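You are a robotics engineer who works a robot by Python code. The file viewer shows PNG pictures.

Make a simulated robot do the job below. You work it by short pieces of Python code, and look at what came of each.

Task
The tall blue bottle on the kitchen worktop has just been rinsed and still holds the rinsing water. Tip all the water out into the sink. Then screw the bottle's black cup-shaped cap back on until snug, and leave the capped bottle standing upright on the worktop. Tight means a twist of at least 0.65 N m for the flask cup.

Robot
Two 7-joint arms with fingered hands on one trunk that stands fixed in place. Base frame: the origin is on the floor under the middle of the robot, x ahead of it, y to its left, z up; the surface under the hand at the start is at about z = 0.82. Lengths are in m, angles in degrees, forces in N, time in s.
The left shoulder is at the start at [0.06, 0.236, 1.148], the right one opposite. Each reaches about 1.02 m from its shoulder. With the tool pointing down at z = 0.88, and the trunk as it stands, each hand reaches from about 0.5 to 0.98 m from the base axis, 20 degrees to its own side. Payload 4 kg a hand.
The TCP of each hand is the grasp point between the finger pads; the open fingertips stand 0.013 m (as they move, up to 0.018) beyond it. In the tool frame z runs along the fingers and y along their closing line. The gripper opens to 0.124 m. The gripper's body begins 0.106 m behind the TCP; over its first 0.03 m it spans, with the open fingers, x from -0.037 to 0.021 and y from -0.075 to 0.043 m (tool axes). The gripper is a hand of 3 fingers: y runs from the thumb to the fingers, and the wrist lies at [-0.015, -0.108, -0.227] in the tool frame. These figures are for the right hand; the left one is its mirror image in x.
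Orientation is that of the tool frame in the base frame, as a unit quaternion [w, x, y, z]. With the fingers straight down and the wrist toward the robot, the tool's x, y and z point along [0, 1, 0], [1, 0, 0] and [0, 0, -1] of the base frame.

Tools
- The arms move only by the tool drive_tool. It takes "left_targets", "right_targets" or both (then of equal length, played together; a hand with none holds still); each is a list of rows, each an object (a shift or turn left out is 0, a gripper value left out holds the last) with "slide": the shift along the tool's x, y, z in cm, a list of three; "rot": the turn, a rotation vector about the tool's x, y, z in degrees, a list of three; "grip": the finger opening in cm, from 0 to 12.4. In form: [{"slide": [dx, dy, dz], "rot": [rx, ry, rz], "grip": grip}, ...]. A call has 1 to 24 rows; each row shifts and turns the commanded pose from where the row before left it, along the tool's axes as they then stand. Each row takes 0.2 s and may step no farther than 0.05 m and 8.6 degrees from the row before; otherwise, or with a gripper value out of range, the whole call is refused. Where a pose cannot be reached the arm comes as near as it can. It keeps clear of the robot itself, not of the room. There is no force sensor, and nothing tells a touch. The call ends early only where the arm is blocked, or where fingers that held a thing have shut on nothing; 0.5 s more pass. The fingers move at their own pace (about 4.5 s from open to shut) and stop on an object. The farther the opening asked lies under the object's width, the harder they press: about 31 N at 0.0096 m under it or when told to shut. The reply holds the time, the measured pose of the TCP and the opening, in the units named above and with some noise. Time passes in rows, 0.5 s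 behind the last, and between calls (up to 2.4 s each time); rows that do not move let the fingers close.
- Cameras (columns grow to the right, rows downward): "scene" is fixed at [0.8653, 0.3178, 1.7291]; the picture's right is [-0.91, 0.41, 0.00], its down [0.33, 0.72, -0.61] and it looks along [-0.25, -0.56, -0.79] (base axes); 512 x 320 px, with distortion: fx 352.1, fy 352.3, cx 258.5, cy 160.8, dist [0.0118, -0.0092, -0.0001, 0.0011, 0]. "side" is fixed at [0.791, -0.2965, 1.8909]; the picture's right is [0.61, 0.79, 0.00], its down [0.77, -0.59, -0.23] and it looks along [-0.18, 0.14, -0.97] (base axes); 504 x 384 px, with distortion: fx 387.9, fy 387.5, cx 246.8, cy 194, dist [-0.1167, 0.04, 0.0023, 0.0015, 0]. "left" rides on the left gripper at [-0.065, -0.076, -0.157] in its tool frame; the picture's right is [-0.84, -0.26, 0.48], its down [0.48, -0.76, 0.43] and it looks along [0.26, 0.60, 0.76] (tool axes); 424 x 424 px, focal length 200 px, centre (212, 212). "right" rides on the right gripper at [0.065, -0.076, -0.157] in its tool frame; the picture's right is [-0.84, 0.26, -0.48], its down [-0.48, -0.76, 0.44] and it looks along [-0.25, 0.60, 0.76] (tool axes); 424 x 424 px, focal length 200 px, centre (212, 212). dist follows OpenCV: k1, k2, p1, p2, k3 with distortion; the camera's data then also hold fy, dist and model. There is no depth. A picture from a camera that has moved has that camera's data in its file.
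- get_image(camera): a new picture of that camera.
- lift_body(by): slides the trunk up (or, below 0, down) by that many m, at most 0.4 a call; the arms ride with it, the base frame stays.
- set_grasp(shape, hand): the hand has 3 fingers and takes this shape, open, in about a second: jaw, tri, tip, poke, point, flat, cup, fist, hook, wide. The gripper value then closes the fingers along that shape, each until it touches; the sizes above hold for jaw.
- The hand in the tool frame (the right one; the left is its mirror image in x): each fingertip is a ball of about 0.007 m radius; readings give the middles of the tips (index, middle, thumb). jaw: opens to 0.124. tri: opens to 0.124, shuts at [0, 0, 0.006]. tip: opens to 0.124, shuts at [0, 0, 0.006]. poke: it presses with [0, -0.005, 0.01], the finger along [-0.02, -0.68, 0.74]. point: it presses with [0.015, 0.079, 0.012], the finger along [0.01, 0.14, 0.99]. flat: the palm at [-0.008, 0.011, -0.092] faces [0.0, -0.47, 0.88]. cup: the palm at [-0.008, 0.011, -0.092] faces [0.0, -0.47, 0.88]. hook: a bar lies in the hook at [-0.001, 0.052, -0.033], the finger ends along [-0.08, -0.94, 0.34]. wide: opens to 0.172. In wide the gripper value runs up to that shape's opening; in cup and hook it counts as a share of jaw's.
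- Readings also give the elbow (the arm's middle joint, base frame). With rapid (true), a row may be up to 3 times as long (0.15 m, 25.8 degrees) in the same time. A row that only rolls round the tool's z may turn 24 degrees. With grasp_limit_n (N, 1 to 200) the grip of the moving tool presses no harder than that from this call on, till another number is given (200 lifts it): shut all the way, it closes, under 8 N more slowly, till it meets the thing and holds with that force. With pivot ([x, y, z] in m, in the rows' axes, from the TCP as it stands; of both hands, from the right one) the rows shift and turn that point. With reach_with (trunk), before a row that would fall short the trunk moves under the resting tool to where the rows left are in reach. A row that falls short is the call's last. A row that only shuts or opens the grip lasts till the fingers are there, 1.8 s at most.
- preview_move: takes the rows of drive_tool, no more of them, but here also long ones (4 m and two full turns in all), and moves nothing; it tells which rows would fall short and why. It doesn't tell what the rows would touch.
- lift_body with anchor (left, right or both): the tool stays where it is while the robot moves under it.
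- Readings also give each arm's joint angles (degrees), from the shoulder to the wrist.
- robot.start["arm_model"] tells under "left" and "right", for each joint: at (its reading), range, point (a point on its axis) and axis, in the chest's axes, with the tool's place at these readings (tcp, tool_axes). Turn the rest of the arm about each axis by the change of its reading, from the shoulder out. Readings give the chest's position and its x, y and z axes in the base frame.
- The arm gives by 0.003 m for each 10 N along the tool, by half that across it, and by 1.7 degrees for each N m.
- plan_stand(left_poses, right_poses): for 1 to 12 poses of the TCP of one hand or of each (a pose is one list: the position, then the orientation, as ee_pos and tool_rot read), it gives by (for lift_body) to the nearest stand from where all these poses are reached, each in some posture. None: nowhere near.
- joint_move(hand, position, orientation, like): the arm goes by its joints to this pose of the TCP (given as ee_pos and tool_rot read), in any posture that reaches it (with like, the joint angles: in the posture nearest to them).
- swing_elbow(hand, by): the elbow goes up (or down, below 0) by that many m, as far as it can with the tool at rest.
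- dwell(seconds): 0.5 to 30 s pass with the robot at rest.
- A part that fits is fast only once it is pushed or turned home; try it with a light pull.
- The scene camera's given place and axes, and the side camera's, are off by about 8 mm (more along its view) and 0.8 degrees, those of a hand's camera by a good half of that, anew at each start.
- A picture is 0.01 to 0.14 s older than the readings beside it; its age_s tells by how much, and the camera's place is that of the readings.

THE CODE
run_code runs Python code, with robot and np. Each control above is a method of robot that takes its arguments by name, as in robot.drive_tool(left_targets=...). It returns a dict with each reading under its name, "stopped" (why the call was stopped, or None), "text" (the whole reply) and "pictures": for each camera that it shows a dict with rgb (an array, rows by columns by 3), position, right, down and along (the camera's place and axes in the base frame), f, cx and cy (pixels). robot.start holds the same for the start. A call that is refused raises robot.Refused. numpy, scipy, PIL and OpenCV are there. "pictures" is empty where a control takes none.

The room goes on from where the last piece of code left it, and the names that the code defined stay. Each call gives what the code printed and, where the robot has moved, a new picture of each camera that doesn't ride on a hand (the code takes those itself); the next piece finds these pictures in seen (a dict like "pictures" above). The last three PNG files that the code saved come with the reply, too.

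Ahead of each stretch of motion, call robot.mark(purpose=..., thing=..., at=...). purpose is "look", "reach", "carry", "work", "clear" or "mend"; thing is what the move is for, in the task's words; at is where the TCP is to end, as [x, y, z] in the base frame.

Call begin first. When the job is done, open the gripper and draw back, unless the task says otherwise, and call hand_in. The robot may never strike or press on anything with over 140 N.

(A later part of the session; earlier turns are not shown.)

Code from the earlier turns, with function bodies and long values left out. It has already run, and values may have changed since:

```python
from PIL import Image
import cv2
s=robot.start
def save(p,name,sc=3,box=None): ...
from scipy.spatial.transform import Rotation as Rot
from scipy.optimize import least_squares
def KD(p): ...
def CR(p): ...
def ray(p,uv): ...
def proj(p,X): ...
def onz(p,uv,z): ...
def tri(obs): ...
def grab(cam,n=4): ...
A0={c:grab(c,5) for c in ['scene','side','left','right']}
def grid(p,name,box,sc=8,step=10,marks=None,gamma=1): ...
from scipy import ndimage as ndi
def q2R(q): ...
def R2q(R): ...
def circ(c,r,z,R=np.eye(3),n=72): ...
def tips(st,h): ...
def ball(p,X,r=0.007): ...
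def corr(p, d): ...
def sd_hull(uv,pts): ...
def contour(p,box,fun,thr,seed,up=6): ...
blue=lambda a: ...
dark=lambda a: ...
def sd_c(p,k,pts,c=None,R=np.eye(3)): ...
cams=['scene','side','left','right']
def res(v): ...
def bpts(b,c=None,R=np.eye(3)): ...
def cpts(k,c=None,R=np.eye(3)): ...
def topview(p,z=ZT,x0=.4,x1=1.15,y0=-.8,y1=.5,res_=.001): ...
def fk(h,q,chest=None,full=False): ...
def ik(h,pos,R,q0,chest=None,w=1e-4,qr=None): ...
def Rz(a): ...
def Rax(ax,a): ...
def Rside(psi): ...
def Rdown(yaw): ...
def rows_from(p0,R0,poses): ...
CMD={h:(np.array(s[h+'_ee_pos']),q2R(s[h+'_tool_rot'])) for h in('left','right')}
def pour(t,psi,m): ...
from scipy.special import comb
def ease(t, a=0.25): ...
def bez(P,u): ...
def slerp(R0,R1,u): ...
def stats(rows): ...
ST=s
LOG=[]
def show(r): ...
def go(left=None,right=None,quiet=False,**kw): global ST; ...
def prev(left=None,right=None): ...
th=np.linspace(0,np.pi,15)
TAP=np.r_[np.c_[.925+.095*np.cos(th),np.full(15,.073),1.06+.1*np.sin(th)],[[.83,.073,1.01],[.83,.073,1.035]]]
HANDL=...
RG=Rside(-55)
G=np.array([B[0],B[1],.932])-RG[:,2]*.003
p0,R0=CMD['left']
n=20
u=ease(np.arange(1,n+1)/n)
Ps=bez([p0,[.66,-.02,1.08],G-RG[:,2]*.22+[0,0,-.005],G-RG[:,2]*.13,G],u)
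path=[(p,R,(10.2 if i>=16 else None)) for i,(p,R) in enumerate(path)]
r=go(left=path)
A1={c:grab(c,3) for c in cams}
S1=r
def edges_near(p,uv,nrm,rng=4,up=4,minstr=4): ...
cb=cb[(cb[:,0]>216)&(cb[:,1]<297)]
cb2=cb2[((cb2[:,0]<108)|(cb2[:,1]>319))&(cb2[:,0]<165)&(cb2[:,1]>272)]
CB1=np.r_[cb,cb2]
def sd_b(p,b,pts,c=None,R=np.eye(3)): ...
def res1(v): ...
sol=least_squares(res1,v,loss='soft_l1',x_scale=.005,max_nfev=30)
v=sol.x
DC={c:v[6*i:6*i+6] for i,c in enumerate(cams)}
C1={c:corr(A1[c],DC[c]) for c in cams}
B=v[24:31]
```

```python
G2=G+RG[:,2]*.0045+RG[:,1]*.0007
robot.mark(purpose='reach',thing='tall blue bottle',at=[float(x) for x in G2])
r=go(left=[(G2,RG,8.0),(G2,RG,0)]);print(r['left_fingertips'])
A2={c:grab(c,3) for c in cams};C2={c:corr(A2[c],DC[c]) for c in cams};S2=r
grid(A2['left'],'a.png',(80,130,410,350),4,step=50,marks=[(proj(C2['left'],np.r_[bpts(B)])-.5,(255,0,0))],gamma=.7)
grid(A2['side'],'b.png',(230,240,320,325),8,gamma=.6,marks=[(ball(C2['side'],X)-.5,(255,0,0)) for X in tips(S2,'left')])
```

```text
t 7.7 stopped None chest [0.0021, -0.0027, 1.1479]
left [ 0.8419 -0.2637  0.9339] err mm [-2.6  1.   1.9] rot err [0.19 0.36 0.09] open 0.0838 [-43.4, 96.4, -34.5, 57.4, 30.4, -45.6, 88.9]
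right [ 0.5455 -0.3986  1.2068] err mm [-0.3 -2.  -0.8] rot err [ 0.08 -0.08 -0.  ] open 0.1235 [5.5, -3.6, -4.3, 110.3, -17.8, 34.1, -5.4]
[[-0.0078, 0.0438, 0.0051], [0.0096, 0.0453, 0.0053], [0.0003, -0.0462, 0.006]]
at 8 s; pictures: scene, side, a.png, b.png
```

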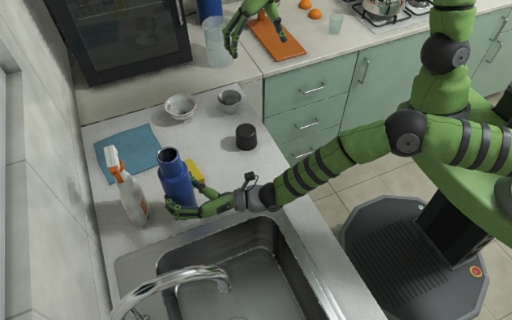

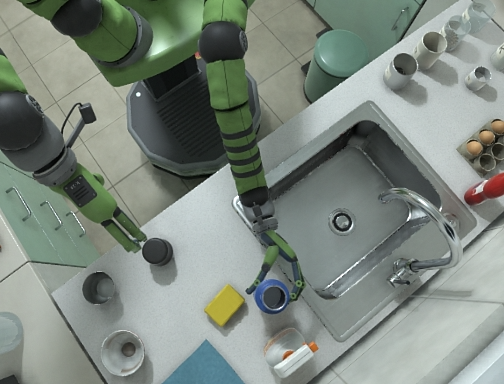

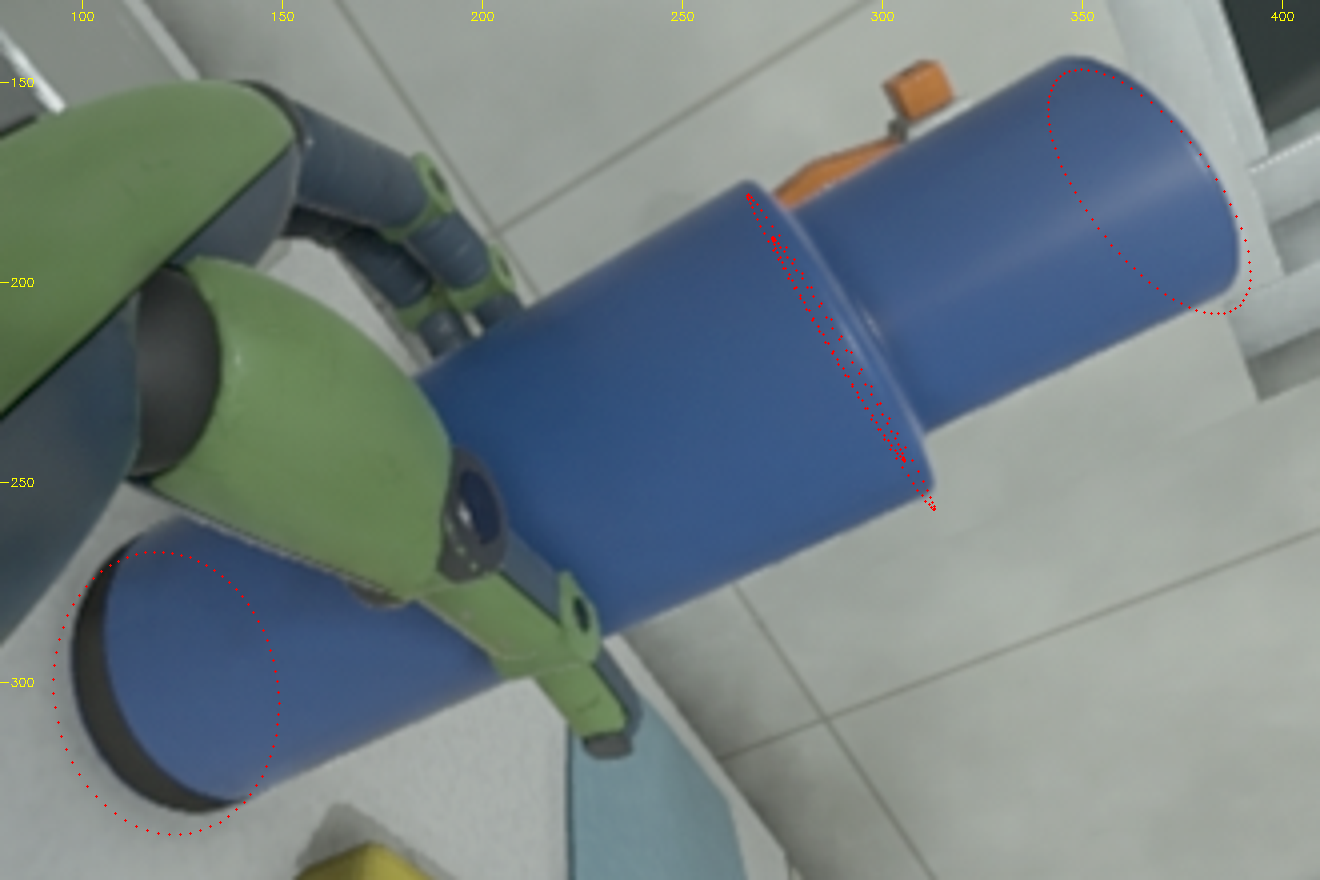

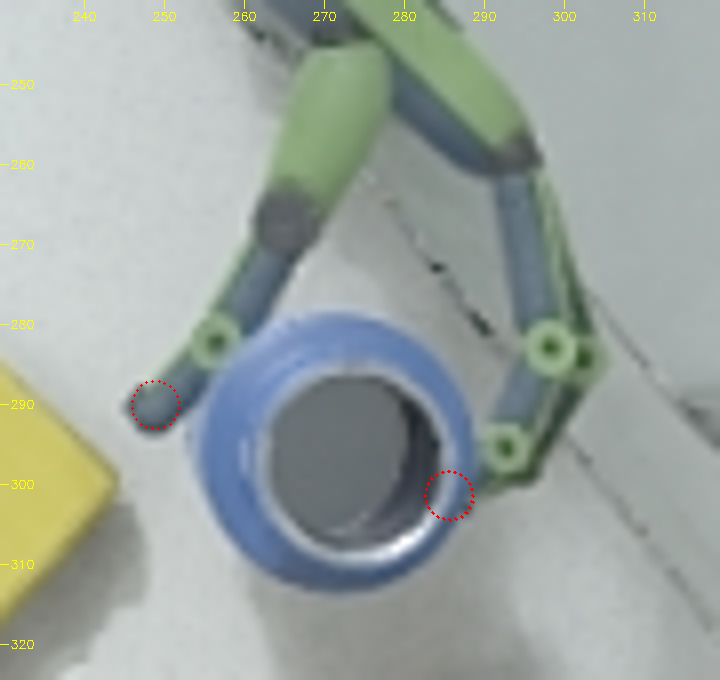

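```python
def sil_pts(p,sdf,cand,step=2):
    # dense silhouette points with normals from a signed distance function
    lo=np.maximum(cand.min(0)-4,0).astype(int);hi=np.minimum(cand.max(0)+4,np.array(p['rgb'].shape[1::-1])).astype(int)
    X,Y=np.meshgrid(np.arange(lo[0],hi[0])+.5,np.arange(lo[1],hi[1])+.5);D=sdf(np.c_[X.ravel(),Y.ravel()]).reshape(X.shape)
    c=max(cv2.findContours((D<0).astype(np.uint8),cv2.RETR_EXTERNAL,cv2.CHAIN_APPROX_NONE)[0],key=len)[::step,0]+lo+.5
    d=sdf(c);n=np.c_[sdf(c+[.1,0])-d,sdf(c+[0,.1])-d];n/=np.linalg.norm(n,axis=1)[:,None]+1e-9
    k=abs(d)<1.6
    return (c-n*d[:,None])[k],n[k]
def samp(p,uv): return np.stack([ndi.map_coordinates(p['rgb'][...,k].astype(float),[uv[:,1]-.5,uv[:,0]-.5],order=1,mode='nearest') for k in range(3)],-1)
def isblue(c): return (c[:,2]-c[:,1])/(c.sum(1)+40)>.085
def fit_bottle(ps,c0,R0=np.eye(3),rngs=(7,3),prior=None,keep=None):
    x=np.zeros(5)
    pose=lambda x:(c0+x[:3],R0@Rot.from_rotvec([x[3],x[4],0]).as_matrix())
    for rng in rngs:
        E=[]
        for j,p in enumerate(ps):
            c,R=pose(x);uv,n=sil_pts(p,lambda q:sd_b(p,B,q,c,R),proj(p,bpts(B,c,R)))
            dist=np.linalg.norm(p['position']-c);rr=rng if dist<.45 else max(2,rng//2)
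            e,ok=edges_near(p,uv,n,rr);ok&=isblue(samp(p,e-3*n))&~isblue(samp(p,e+3*n))&(samp(p,e+2*n).mean(1)>70)
            o=samp(p,e+2*n);ok&=(o[:,1]-o[:,2])<25
            if keep is not None: ok&=keep(j,e)
            E.append(e[ok])
        def f(x):
            c,R=pose(x);o=[sd_b(p,B,e,c,R)/.5 for p,e in zip(ps,E) if len(e)]
            o.append(x/np.array([.01,.01,.01,.1,.1] if prior is None else prior));return np.concatenate(o)
        so=least_squares(f,x,loss='cauchy',x_scale=.003);x=so.x
    return (*pose(x),E,np.median(abs(so.fun))*.5)
c,R,E,m=fit_bottle([C2[k] for k in('left','right','side','scene')],B[:3]+[.003,-.002,0])
RL=q2R(S2['left_tool_rot']);pL=np.array(S2['left_ee_pos'])
print(c,R[:,2],m,[len(e) for e in E],'in tool',RL.T@(c+R[:,2]*.113-pL),RL.T@R[:,2])
print(S2['text'])
grid(A2['left'],'a.png',(80,130,410,350),4,step=50,marks=[(proj(C2['left'],bpts(B,c,R))-.5,(255,0,0)),(E[0]-.5,(0,255,0))]+[(ball(C2['left'],X)-.5,(255,255,0)) for X in tips(S2,'left')],gamma=.7)
grid(A2['scene'],'b.png',(140,135,260,235),9,gamma=.7)
```

```text
[ 0.847  -0.2632  0.822 ] [-0.0057  0.0075  1.    ] 0.24211484133426142 [216, 56, 30, 25] in tool [-0.0011  0.0044  0.0014] [-0.9999 -0.0036 -0.0157]
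time: 7.7
left_ee_pos: [0.8419, -0.2637, 0.9339]
left_tool_rot: [0.625, 0.326, 0.63, -0.326]
left_opening: 0.0838
left_shape: jaw
left_fingertips: [[-0.0078, 0.0438, 0.0051], [0.0096, 0.0453, 0.0053], [0.0003, -0.0462, 0.006]]
left_joint angles: [-43.4, 96.4, -34.5, 57.4, 30.4, -45.6, 88.9]
left_elbow: [0.36, -0.0263, 1.1626]
right_ee_pos: [0.5455, -0.3986, 1.2068]
right_tool_rot: [-0.001, 0.707, 0.707, 0.0]
right_opening: 0.1235
right_shape: jaw
right_fingertips: [[0.0084, 0.0692, 0.0044], [-0.0085, 0.0687, 0.0052], [-0.0002, -0.0693, 0.0018]]
right_joint angles: [5.5, -3.6, -4.3, 110.3, -17.8, 34.1, -5.4]
right_elbow: [0.0717, -0.3759, 1.522]
left joints allow a turn about the tool's z of: [60.0, -140.0]
trunk travel left (down, up): [-0.511, 0.079]
chest position: [0.0021, -0.0027, 1.1479]
chest axes: [[1.0, 0.0, -0.0019], [0.0, 1.0, 0.0015], [0.0019, -0.0015, 1.0]]
at 8 s; pictures: a.png, b.png
```

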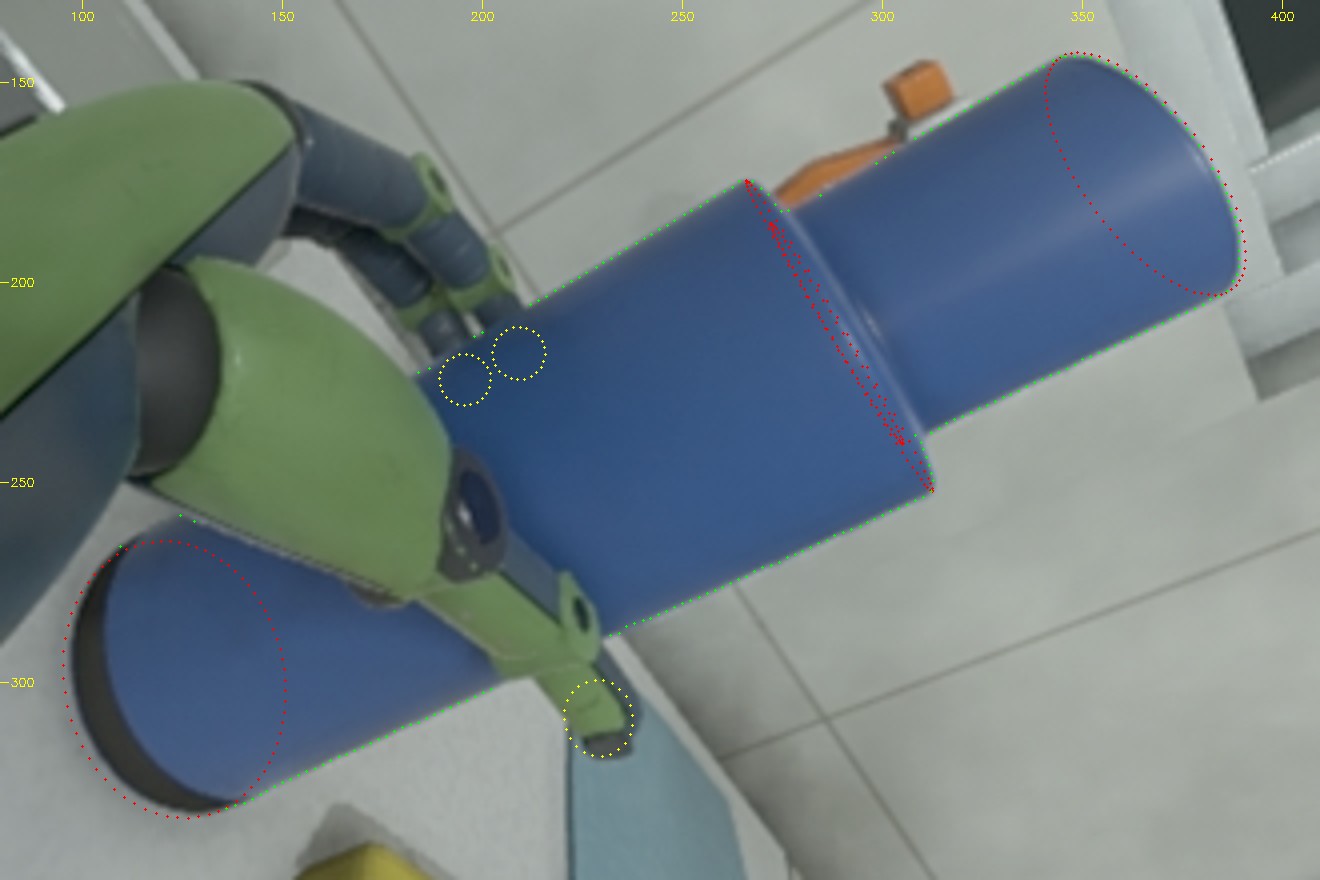

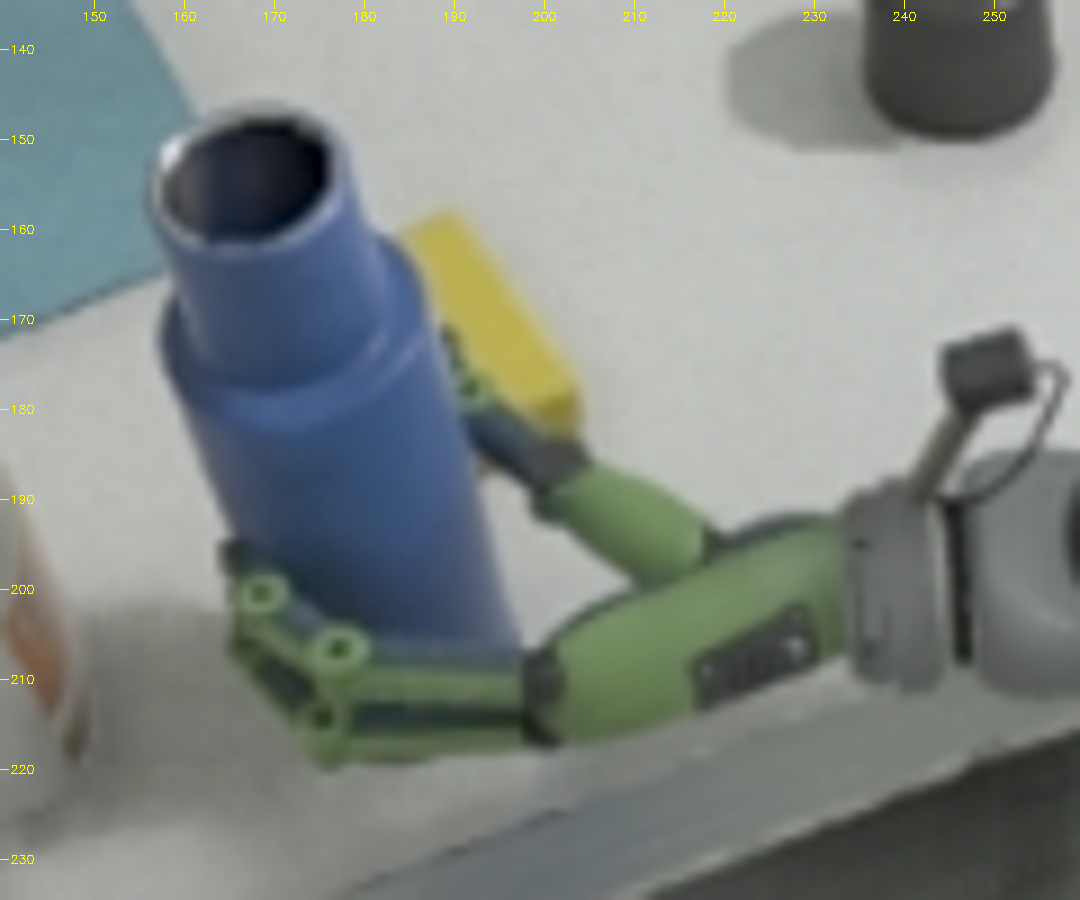

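```python
BT0=(RL.T@(c-pL),RL.T@R)
def inhand(tag=None,cs=('left',),n=2):
    global BT
    A={k:grab(k,n) for k in cs};C={k:corr(A[k],DC[k]) for k in cs}
    RL=q2R(ST['left_tool_rot']);pL=np.array(ST['left_ee_pos'])
    c,R,E,m=fit_bottle([C[k] for k in cs],pL+RL@BT[0],RL@BT[1])
    BT=(RL.T@(c-pL),RL.T@R)
    print('base',c,'axis',R[:,2],'mouth',c+R[:,2]*B[6],'res',round(m,2),[len(e) for e in E],'in tool',RL.T@(c+R[:,2]*.113-pL),RL.T@R[:,2])
    if tag: grid(A['left'],tag,(0,0,424,424),2,step=50,marks=[(proj(C['left'],bpts(B,c,R))-.5,(255,0,0)),(E[0]-.5,(0,255,0))],gamma=.8)
    return c,R,C
BT=BT0;inhand();BT0=BT
L1=G2+[-.006,.006,.05]
robot.mark(purpose='carry',thing='tall blue bottle',at=[.71,.02,.99])
u=ease(np.arange(1,6)/5,.4)
r=go(left=[(p,RG) for p in bez([G2,G2+[0,0,.035],L1],u)]);print(r['left_fingertips'])
c,R,C=inhand('a.png')
```

```text
base [ 0.8445 -0.2612  0.8214] axis [0.0017 0.001  1.    ] mouth [ 0.8449 -0.2609  1.0731] res 0.04 [211] in tool [-0.0005  0.0038 -0.0006] [-1.     -0.0013 -0.0061]
t 9.1 stopped None chest [0.0025, -0.0028, 1.1479]
left [ 0.8376 -0.2576  0.9829] err mm [-0.9  1.1  0.9] rot err [0.07 0.14 0.13] open 0.0838 [-45.9, 89.5, -34.0, 65.3, 27.9, -46.2, 90.1]
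right [ 0.5455 -0.3986  1.2067] err mm [-0.3 -2.  -0.9] rot err [ 0.08 -0.08 -0.  ] open 0.1235 [5.5, -3.7, -4.3, 110.4, -17.8, 34.1, -5.4]
[[-0.0078, 0.0438, 0.0051], [0.0096, 0.0453, 0.0053], [0.0014, -0.0452, 0.0081]]
base [ 0.8406 -0.2531  0.869 ] axis [-0.0006 -0.0195  0.9998] mouth [ 0.8405 -0.258   1.1206] res 0.03 [201] in tool [ 0.0009  0.0038 -0.0002] [-0.9998 -0.013   0.0131]
at 9 s; pictures: scene, side, a.png
```

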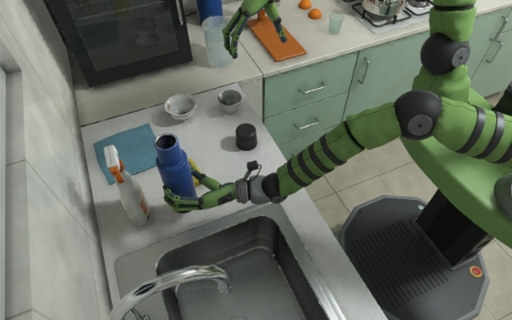

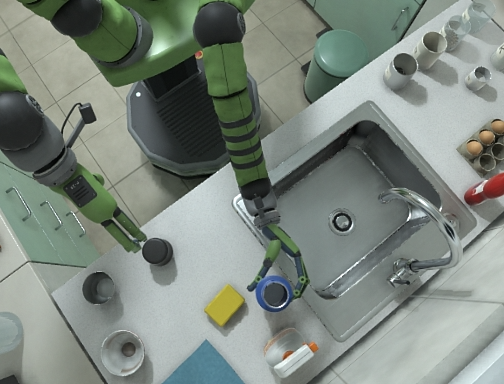

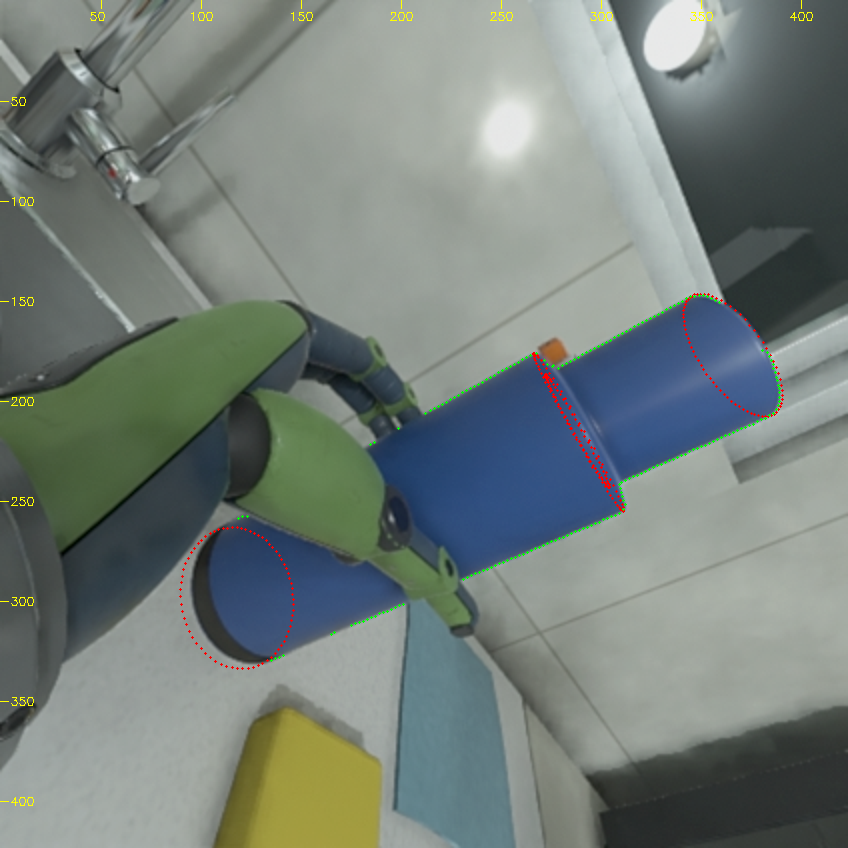

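```python
PSI=-25;AXH=PSI+28;AXP=np.array([np.cos(np.radians(AXH)),np.sin(np.radians(AXH)),0])
from scipy.interpolate import PchipInterpolator as Pch
MT=BT[0]+BT[1][:,2]*B[6]
mouth=Pch([40,70,90,120,165],[[.718,.005,1.07],[.722,.010,.985],[.725,.015,.925],[.725,.02,.875],[.718,.03,.855]])
def pourpose(t):
    R=Rax(AXP,t)@Rside(PSI);return mouth(t)-R@MT,R
pe,Re=pourpose(40);p0,R0=CMD['left'];n=18
tt=np.arange(1,n+1)/n;u=ease(tt,.3)
Ps=bez([p0,[.74,-.15,1.0],[.70,-.03,.985],pe],u)
carry=[(Ps[i],Rax(AXP,40*float(ease((tt[i]-.45)/.55,.3)))@Rside(-55+(PSI+55)*float(ease(tt[i]/.8,.3)))) for i in range(n)]
pour1=[pourpose(t) for t in Pch([0,4,8,24],[40,58,72,108])(np.arange(1,25))]
pour2=[pourpose(t) for t in 108+57*ease(np.arange(1,13)/12,.3)]
def clear(p,R):
    ax=p+R@BT[0]+np.linspace(0,B[6],12)[:,None]*(R@BT[1][:,2]);H=p+HANDL@R.T
    bp=bpts(B,p+R@BT[0],R@BT[1])
    return 'tap',round(min(np.linalg.norm(ax[:,None]-TAP,axis=2).min()-.037,np.linalg.norm(H[:,None]-TAP,axis=2).min())-.013,3),'low bottle',bp[:,2].min().round(3),'cam z',H[5,2].round(3),'wrist',H[6].round(3),'mouth',ax[-1].round(3),'tilt',round(np.degrees(np.arccos(-R[2,0])))
q=np.array(ST['left_joint angles'])
for p,R in carry[1::2]+pour1[3::4]+pour2[2::3]:
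    q,e=ik('left',p,R,q);print(*clear(p,R),q.round(0))
prev(left=carry);prev(left=carry[1::2]+pour1[3::4]+pour2[2::3])
```

```text
tap 0.218 low bottle 0.869 cam z 1.048 wrist [ 0.609 -0.132  0.968] mouth [ 0.834 -0.25   1.121] tilt 0 [-46.  89. -34.  67.  30. -47.  89.]
tap 0.195 low bottle 0.872 cam z 1.052 wrist [ 0.58  -0.122  0.972] mouth [ 0.812 -0.224  1.124] tilt 0 [-48.  85. -32.  76.  33. -52.  87.]
tap 0.158 low bottle 0.875 cam z 1.055 wrist [ 0.539 -0.1    0.975] mouth [ 0.78  -0.178  1.127] tilt 0 [-51.  82. -32.  88.  38. -59.  87.]
tap 0.113 low bottle 0.875 cam z 1.055 wrist [ 0.503 -0.071  0.975] mouth [ 0.751 -0.124  1.127] tilt 0 [-53.  79. -32.  98.  43. -64.  89.]
tap 0.079 low bottle 0.87 cam z 1.052 wrist [ 0.477 -0.039  0.973] mouth [ 0.73  -0.075  1.123] tilt 4 [-54.  77. -33. 105.  47. -68.  88.]
tap 0.066 low bottle 0.861 cam z 1.045 wrist [0.462 0.002 0.97 ] mouth [ 0.718 -0.04   1.113] tilt 14 [-55.  77. -37. 112.  49. -70.  83.]
tap 0.074 low bottle 0.854 cam z 1.033 wrist [0.458 0.051 0.963] mouth [ 0.715 -0.01   1.096] tilt 25 [-54.  79. -41. 116.  46. -73.  79.]
tap 0.068 low bottle 0.855 cam z 1.022 wrist [0.458 0.086 0.96 ] mouth [0.717 0.001 1.078] tilt 36 [-53.  81. -45. 118.  43. -74.  74.]
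tap 0.066 low bottle 0.856 cam z 1.018 wrist [0.459 0.098 0.96 ] mouth [0.718 0.005 1.07 ] tilt 40 [-53.  82. -47. 118.  42. -75.  73.]
tap 0.066 low bottle 0.859 cam z 0.986 wrist [0.46  0.129 0.947] mouth [0.72  0.008 1.02 ] tilt 58 [-52.  86. -51. 119.  40. -77.  62.]
tap 0.07 low bottle 0.87 cam z 0.962 wrist [0.461 0.145 0.942] mouth [0.722 0.01  0.979] tilt 72 [-53.  90. -54. 119.  39. -77.  53.]
tap 0.08 low bottle 0.881 cam z 0.94 wrist [0.463 0.153 0.935] mouth [0.724 0.013 0.943] tilt 83 [-54.  94. -57. 118.  39. -77.  46.]
tap 0.09 low bottle 0.886 cam z 0.928 wrist [0.464 0.154 0.937] mouth [0.725 0.016 0.918] tilt 93 [-55.  97. -59. 118.  39. -76.  39.]
tap 0.086 low bottle 0.875 cam z 0.921 wrist [0.464 0.151 0.942] mouth [0.725 0.017 0.901] tilt 102 [-57.  99. -61. 118.  38. -74.  34.]
tap 0.079 low bottle 0.865 cam z 0.917 wrist [0.464 0.147 0.946] mouth [0.725 0.018 0.889] tilt 108 [-59. 100. -62. 119.  38. -73.  29.]
tap 0.069 low bottle 0.855 cam z 0.916 wrist [0.465 0.138 0.955] mouth [0.725 0.019 0.878] tilt 116 [-62. 102. -64. 119.  37. -70.  23.]
tap 0.058 low bottle 0.846 cam z 0.921 wrist [0.466 0.108 0.982] mouth [0.724 0.023 0.864] tilt 137 [-69. 105. -69. 119.  35. -63.   9.]
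tap 0.065 low bottle 0.846 cam z 0.925 wrist [0.464 0.066 1.   ] mouth [0.72  0.028 0.856] tilt 157 [-76. 109. -72. 118.  32. -53.  -5.]
tap 0.065 low bottle 0.849 cam z 0.927 wrist [0.463 0.046 1.005] mouth [0.718 0.03  0.855] tilt 165 [-79. 111. -73. 117.  30. -49. -11.]
[(18, np.float64(3.07), np.float64(6.1))]
every row is in reach
left fingertips at the last pose, as now bent (base frame): [[0.733, 0.118, 0.995], [0.733, 0.13, 0.982], [0.697, 0.061, 0.936]]
[(19, np.float64(6.14), np.float64(20.02))]
every row is in reach
left fingertips at the last pose, as now bent (base frame): [[0.739, 0.032, 0.991], [0.739, 0.036, 1.007], [0.696, 0.11, 0.979]]
at 9 s; pictures: scene, side
```

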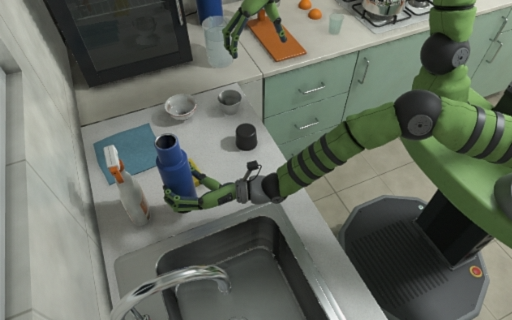

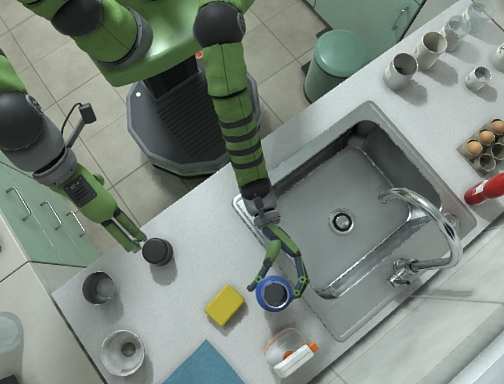

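```python
robot.mark(purpose='carry',thing='tall blue bottle',at=[float(x) for x in pe])
r=go(left=carry);print(r['left_elbow'],r['left_fingertips'])
c,R,C=inhand('a.png')
```

```text
t 13.3 stopped None chest [0.0002, -0.0011, 1.1476]
left [0.7107 0.0938 0.9668] err mm [-0.4  1.3  2.9] rot err [ 0.16 -0.1  -0.1 ] open 0.083 [-56.0, 84.4, -50.0, 119.0, 43.3, -72.3, 76.1]
right [ 0.5456 -0.3986  1.2067] err mm [-0.2 -2.  -0.9] rot err [ 0.08 -0.08 -0.  ] open 0.1235 [5.5, -3.7, -4.3, 110.2, -17.7, 34.3, -5.5]
[0.3089, -0.0547, 1.2708] [[-0.0078, 0.0438, 0.0051], [0.0096, 0.0453, 0.0053], [0.0011, -0.0486, 0.0056]]
base [0.7097 0.1696 0.883 ] axis [ 0.0224 -0.6428  0.7657] mouth [0.7154 0.0078 1.0756] res 0.05 [117] in tool [-0.0001  0.0044 -0.0004] [-1.     -0.0022 -0.0086]
at 13 s; pictures: scene, side, a.png
```

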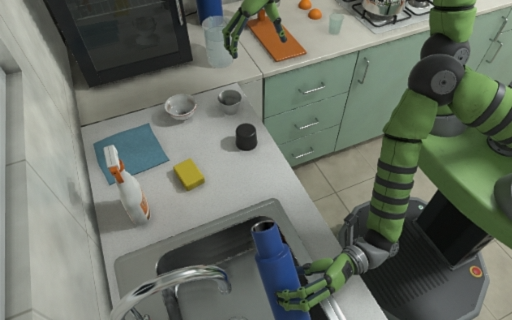

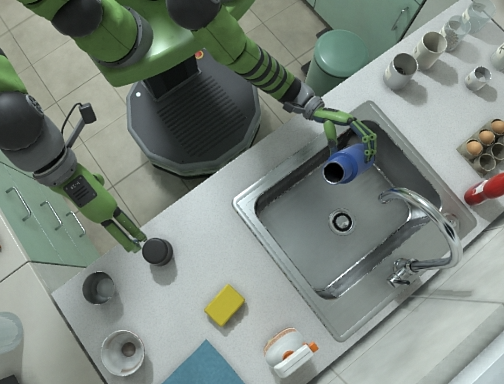

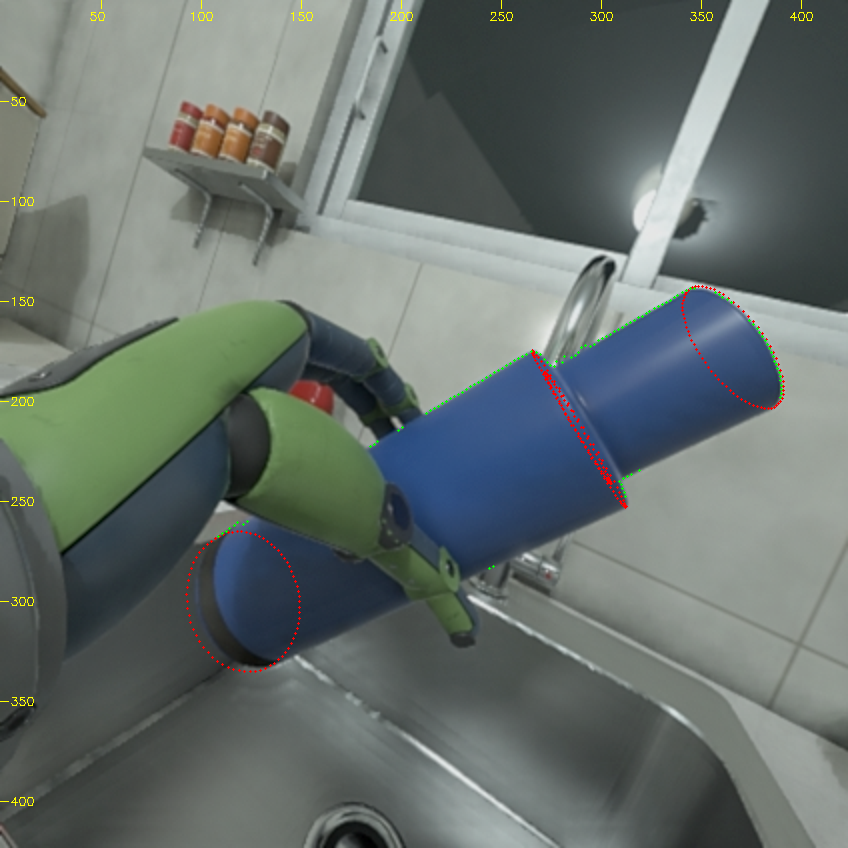

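```python
robot.mark(purpose='work',thing='tip the water out of the tall blue bottle into the sink',at=[float(x) for x in pour2[-1][0]])
r=go(left=pour1);print(r['left_elbow'],r['left_fingertips'],r['pictures'].keys())
c,R,C=inhand('a.png')
p=grab('right',1);grid(p,'b.png',(0,60,200,300),4,step=50)
```

```text
t 18.9 stopped None chest [0.0015, -0.0026, 1.1493]
left [0.712  0.1521 0.9349] err mm [-3.8  3.1  3.8] rot err [ 0.17  0.03 -0.03] open 0.0813 [-61.2, 103.4, -64.7, 119.7, 39.0, -70.5, 33.1]
right [ 0.5456 -0.3986  1.2067] err mm [-0.2 -2.  -0.9] rot err [ 0.08 -0.08 -0.  ] open 0.1235 [4.6, -3.6, -5.2, 110.4, -17.8, 34.0, -5.4]
[0.275, -0.1001, 1.1579] [[-0.0078, 0.0434, 0.0058], [0.0087, 0.0448, 0.0051], [-0.0001, -0.0478, 0.0069]] dict_keys([])
base [0.7114 0.2572 0.969 ] axis [ 0.0374 -0.9527 -0.3016] mouth [0.7208 0.0175 0.8931] res 0.02 [113] in tool [-0.0026  0.0024  0.0027] [-0.9999  0.0039 -0.0155]
at 20 s; pictures: scene, side, a.png, b.png
```

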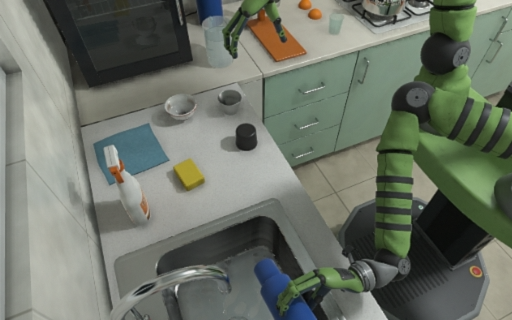

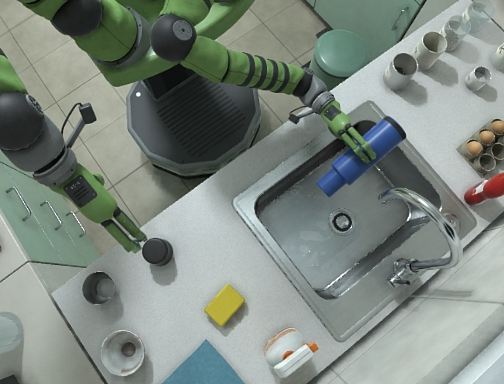

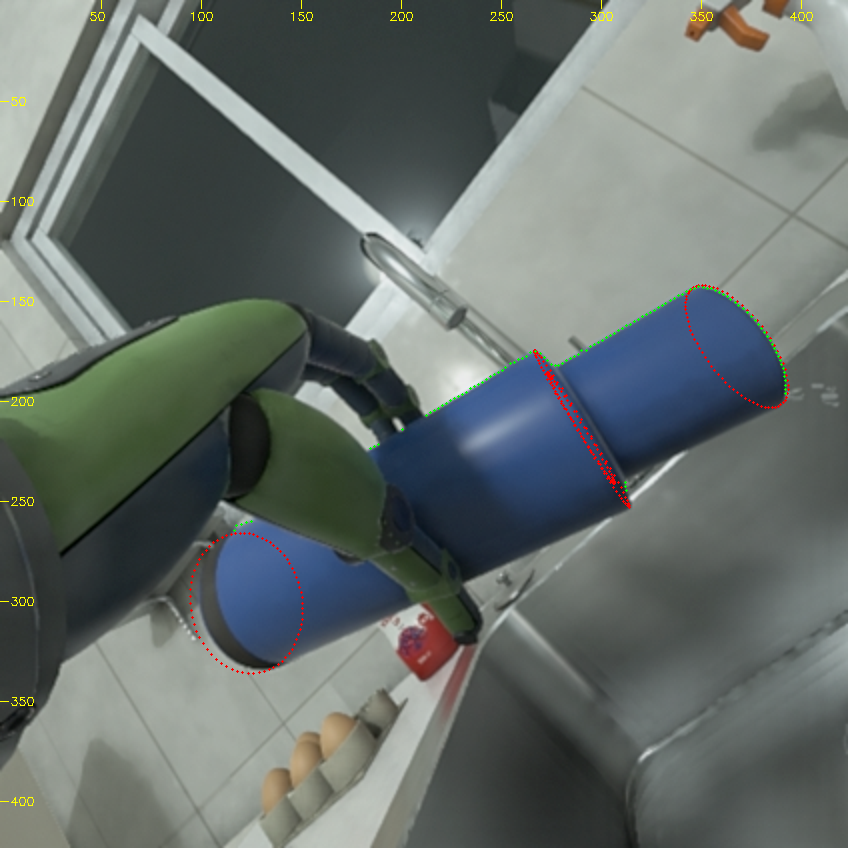

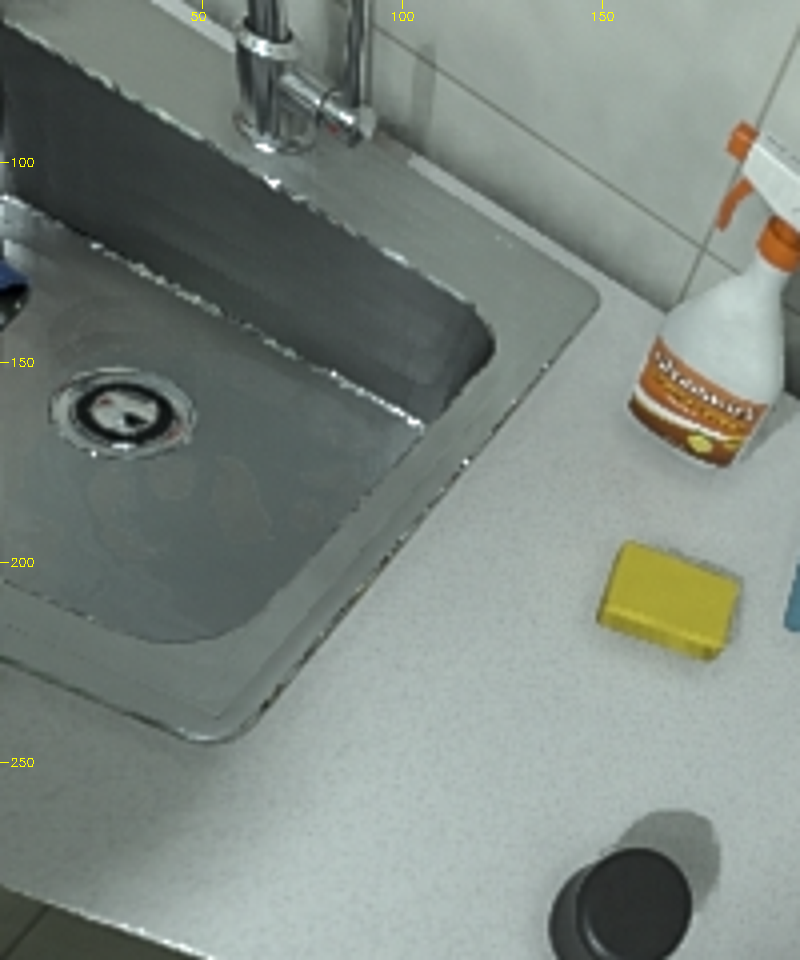

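```python
pour2=[pourpose(t) for t in 108+52*ease(np.arange(1,13)/12,.3)]
if prev(left=pour2):
    robot.mark(purpose='work',thing='tip the water out of the tall blue bottle into the sink',at=[float(x) for x in pour2[-1][0]])
    r=go(left=pour2);print(r['left_elbow'])
    p1=grab('left',1)
    r=robot.dwell(seconds=2);ST=r;show(r)
    c,R,C=inhand('a.png')
    Image.fromarray(np.hstack([grid(p,None,(300,80,424,260),5,step=50) for p in(p1,C['left'])])).save('b.png')
```

```text
[(12, np.float64(1.21), np.float64(6.19))]
every row is in reach
left fingertips at the last pose, as now bent (base frame): [[0.74, 0.044, 0.99], [0.74, 0.05, 1.006], [0.694, 0.12, 0.97]]
t 25.7 stopped None chest [0.0014, -0.0028, 1.1495]
left [0.7118 0.0795 0.9838] err mm [-2.6  2.9 -0.6] rot err [-0.03  0.09  0.13] open 0.0814 [-74.1, 101.6, -67.3, 118.7, 32.0, -57.0, -17.2]
right [ 0.5456 -0.3986  1.2066] err mm [-0.2 -2.  -1. ] rot err [ 0.08 -0.08 -0.  ] open 0.1235 [4.6, -3.6, -5.1, 110.4, -17.9, 34.0, -5.3]
[0.2011, -0.1373, 1.1841]
t 27.9 stopped None chest [0.0014, -0.0028, 1.1495]
left [0.712  0.0792 0.9838] err mm [-2.4  2.6 -0.6] rot err [-0.03  0.09  0.13] open 0.0814 [-74.0, 101.6, -67.3, 118.6, 32.0, -57.0, -17.1]
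right [ 0.5456 -0.3986  1.2067] err mm [-0.2 -2.  -0.9] rot err [ 0.08 -0.08 -0.  ] open 0.1235 [4.6, -3.6, -5.1, 110.4, -17.9, 34.0, -5.3]
base [0.7134 0.1182 1.0897] axis [ 0.0049 -0.3642 -0.9313] mouth [0.7146 0.0265 0.8554] res 0.05 [120] in tool [-0.0001  0.003   0.0005] [-0.9996  0.0139 -0.0227]
at 28 s; pictures: scene, side, a.png, b.png
```

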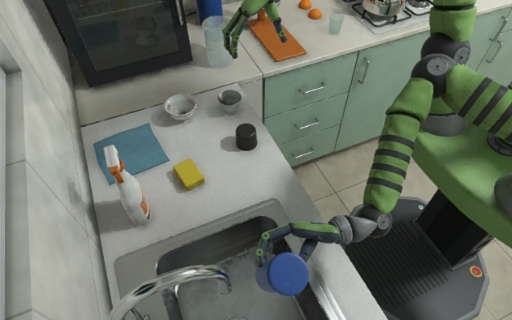

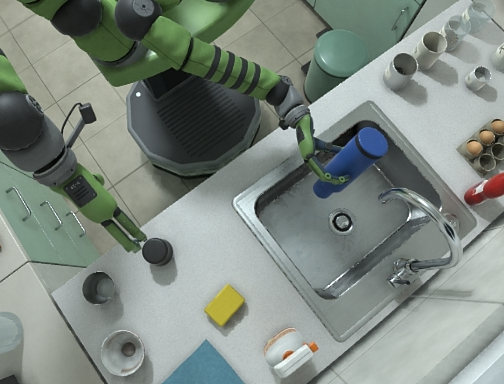

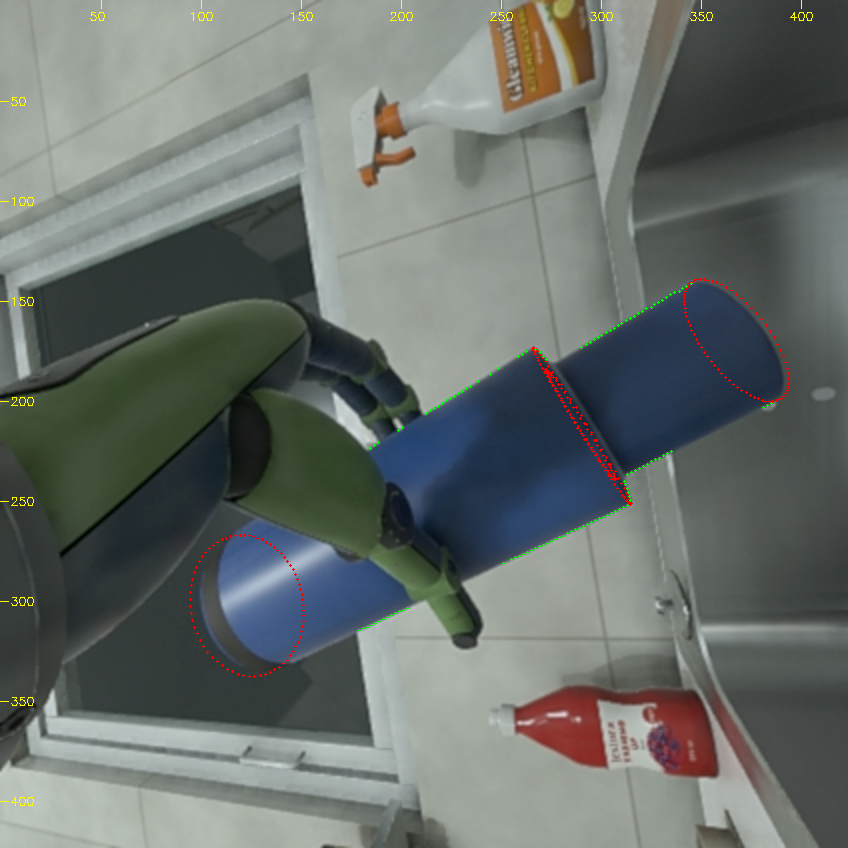

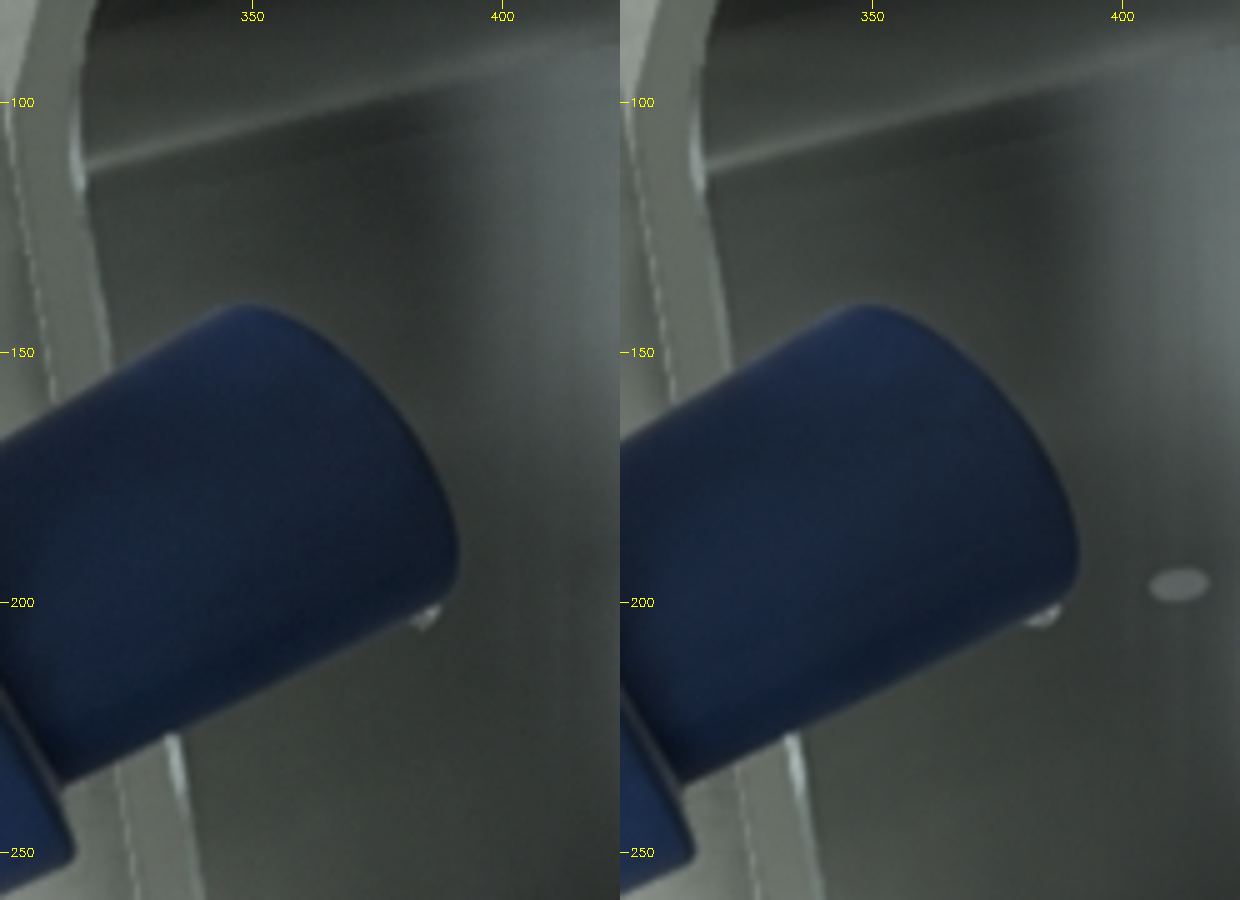

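```python
r=robot.dwell(seconds=2.5);ST=r
p2=grab('left',1);grid(p2,'b.png',(300,80,424,260),4,step=50)
SPOT=np.array([.65,-.28]);PS2=-60
RS=Rside(PS2);hover=np.r_[SPOT,B[2]+.03]-RS@BT[0]
p0,R0=CMD['left'];n=24;tt=np.arange(1,n+1)/n
tl=160*(1-ease(tt,.14));hd=(PS2-PSI)*ease((tt-.15)/.85,.25)
pp=Pch([0,.1,.3,.5,.7,.87,.96,1],[p0,p0+[-.001,.004,-.002],[.705,.09,.972],[.69,.04,.975],[.668,-.115,.985],[.651,-.245,.978],hover+[.0005,.004,.003],hover])
back=[(pp(tt[i]),Rz(hd[i])@Rax(AXP,tl[i])@Rside(PSI)) for i in range(n)]
q=np.array(ST['left_joint angles'])
for p,R in back[1::2]:
    q,e=ik('left',p,R,q);print(*clear(p,R),q.round(0),fk('left',q,full=True)[2][3].round(2))
prev(left=back)
```

```text
tap 0.066 low bottle 0.848 cam z 0.927 wrist [0.463 0.063 1.001] mouth [0.717 0.017 0.859] tilt 155 [-73. 100. -66. 118.  33. -58. -15.] [ 0.21 -0.13  1.19]
tap 0.07 low bottle 0.856 cam z 0.932 wrist [0.461 0.072 0.998] mouth [ 0.716 -0.005  0.873] tilt 142 [-70.  97. -64. 119.  34. -62.  -6.] [ 0.22 -0.12  1.21]
tap 0.073 low bottle 0.874 cam z 0.94 wrist [0.456 0.087 0.991] mouth [ 0.711 -0.026  0.895] tilt 127 [-67.  93. -61. 120.  35. -69.   5.] [ 0.25 -0.11  1.23]
tap 0.076 low bottle 0.903 cam z 0.955 wrist [0.452 0.104 0.988] mouth [ 0.7   -0.043  0.928] tilt 111 [-63.  89. -58. 122.  32. -76.  18.] [ 0.27 -0.09  1.25]
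tap 0.083 low bottle 0.933 cam z 0.974 wrist [0.449 0.109 0.986] mouth [ 0.683 -0.068  0.965] tilt 96 [-60.  85. -54. 122.  29. -81.  30.] [ 0.29 -0.07  1.27]
tap 0.086 low bottle 0.919 cam z 0.993 wrist [0.446 0.102 0.983] mouth [ 0.666 -0.093  1.005] tilt 80 [-57.  81. -50. 122.  26. -84.  41.] [ 0.3  -0.05  1.29]
tap 0.093 low bottle 0.898 cam z 1.013 wrist [0.443 0.069 0.983] mouth [ 0.65  -0.132  1.044] tilt 64 [-56.  77. -44. 121.  25. -84.  49.] [ 0.3  -0.04  1.31]
tap 0.131 low bottle 0.883 cam z 1.032 wrist [0.441 0.014 0.983] mouth [ 0.638 -0.183  1.08 ] tilt 49 [-56.  75. -37. 117.  25. -82.  57.] [ 0.3  -0.03  1.32]
tap 0.196 low bottle 0.87 cam z 1.042 wrist [ 0.44  -0.038  0.978] mouth [ 0.633 -0.222  1.103] tilt 33 [-55.  74. -29. 111.  25. -79.  64.] [ 0.3  -0.03  1.32]
tap 0.248 low bottle 0.862 cam z 1.044 wrist [ 0.44  -0.091  0.97 ] mouth [ 0.636 -0.257  1.114] tilt 18 [-53.  75. -22. 105.  24. -76.  72.] [ 0.31 -0.03  1.31]
tap 0.283 low bottle 0.858 cam z 1.038 wrist [ 0.44  -0.123  0.958] mouth [ 0.646 -0.268  1.111] tilt 5 [-50.  77. -17. 100.  23. -73.  80.] [ 0.32 -0.03  1.3 ]
tap 0.299 low bottle 0.85 cam z 1.028 wrist [ 0.44  -0.135  0.948] mouth [ 0.65  -0.273  1.102] tilt 0 [-49.  79. -15.  97.  22. -72.  83.] [ 0.33 -0.03  1.29]
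[(24, np.float64(3.78), np.float64(8.08))]
every row is in reach
left fingertips at the last pose, as now bent (base frame): [[0.686, -0.26, 0.972], [0.687, -0.259, 0.955], [0.606, -0.306, 0.964]]
at 32 s; pictures: scene, side, b.png
```

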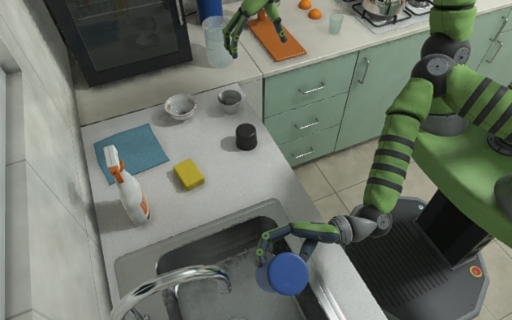

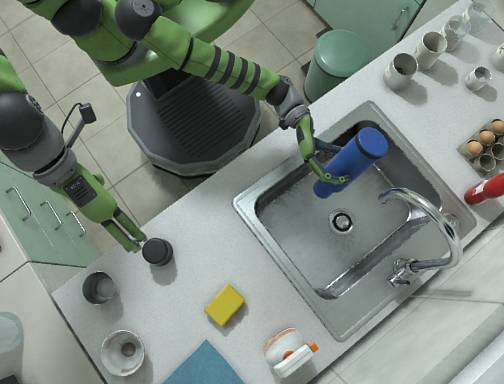

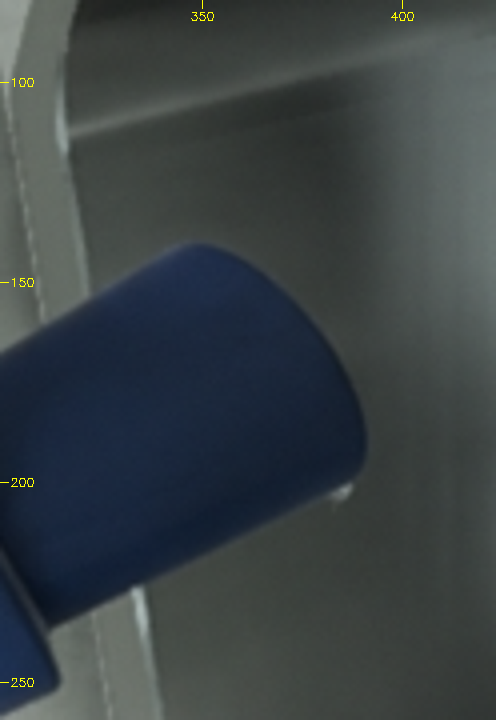

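```python
robot.mark(purpose='carry',thing='tall blue bottle',at=[float(x) for x in hover-[0,0,.03]])
r=go(left=back);print(r['left_elbow'])
c,R,C=inhand('a.png')
c,R,C=inhand(None,cs=('left','right','side','scene'),n=3);C3=C;S3=ST
uv=proj(C['side'],c+R[:,2]*B[6])[0].astype(int)
grid(C['side'],'b.png',(uv[0]-40,uv[1]-40,uv[0]+40,uv[1]+40),9,gamma=.5)
grid(C['right'],'c.png',(0,60,260,340),4,step=50,marks=[(proj(C['right'],bpts(B,c,R))-.5,(255,0,0))],gamma=.7)
```

```text
t 37.2 stopped None chest [0.0013, -0.0019, 1.1487]
left [ 0.6461 -0.2765  0.9615] err mm [-1.1  1.5 -1.9] rot err [0.15 0.1  0.2 ] open 0.0822 [-48.9, 78.3, -14.3, 97.9, 22.4, -73.0, 82.8]
right [ 0.5456 -0.3986  1.2067] err mm [-0.2 -2.  -0.9] rot err [ 0.08 -0.08 -0.  ] open 0.1235 [4.6, -3.6, -5.1, 110.3, -17.9, 34.2, -5.3]
[0.3289, -0.0226, 1.2902]
base [ 0.6485 -0.2743  0.8484] axis [ 0.0069 -0.0089  0.9999] mouth [ 0.6503 -0.2765  1.1   ] res 0.04 [227] in tool [0.0001 0.0034 0.0006] [-1.      0.0013  0.008 ]
base [ 0.6512 -0.2767  0.8486] axis [-0.0042  0.0015  1.    ] mouth [ 0.6501 -0.2763  1.1002] res 0.26 [231, 45, 19, 35] in tool [-0.0001  0.004   0.0023] [-1.     -0.0031 -0.0066]
at 37 s; pictures: scene, side, a.png, b.png, c.png
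```

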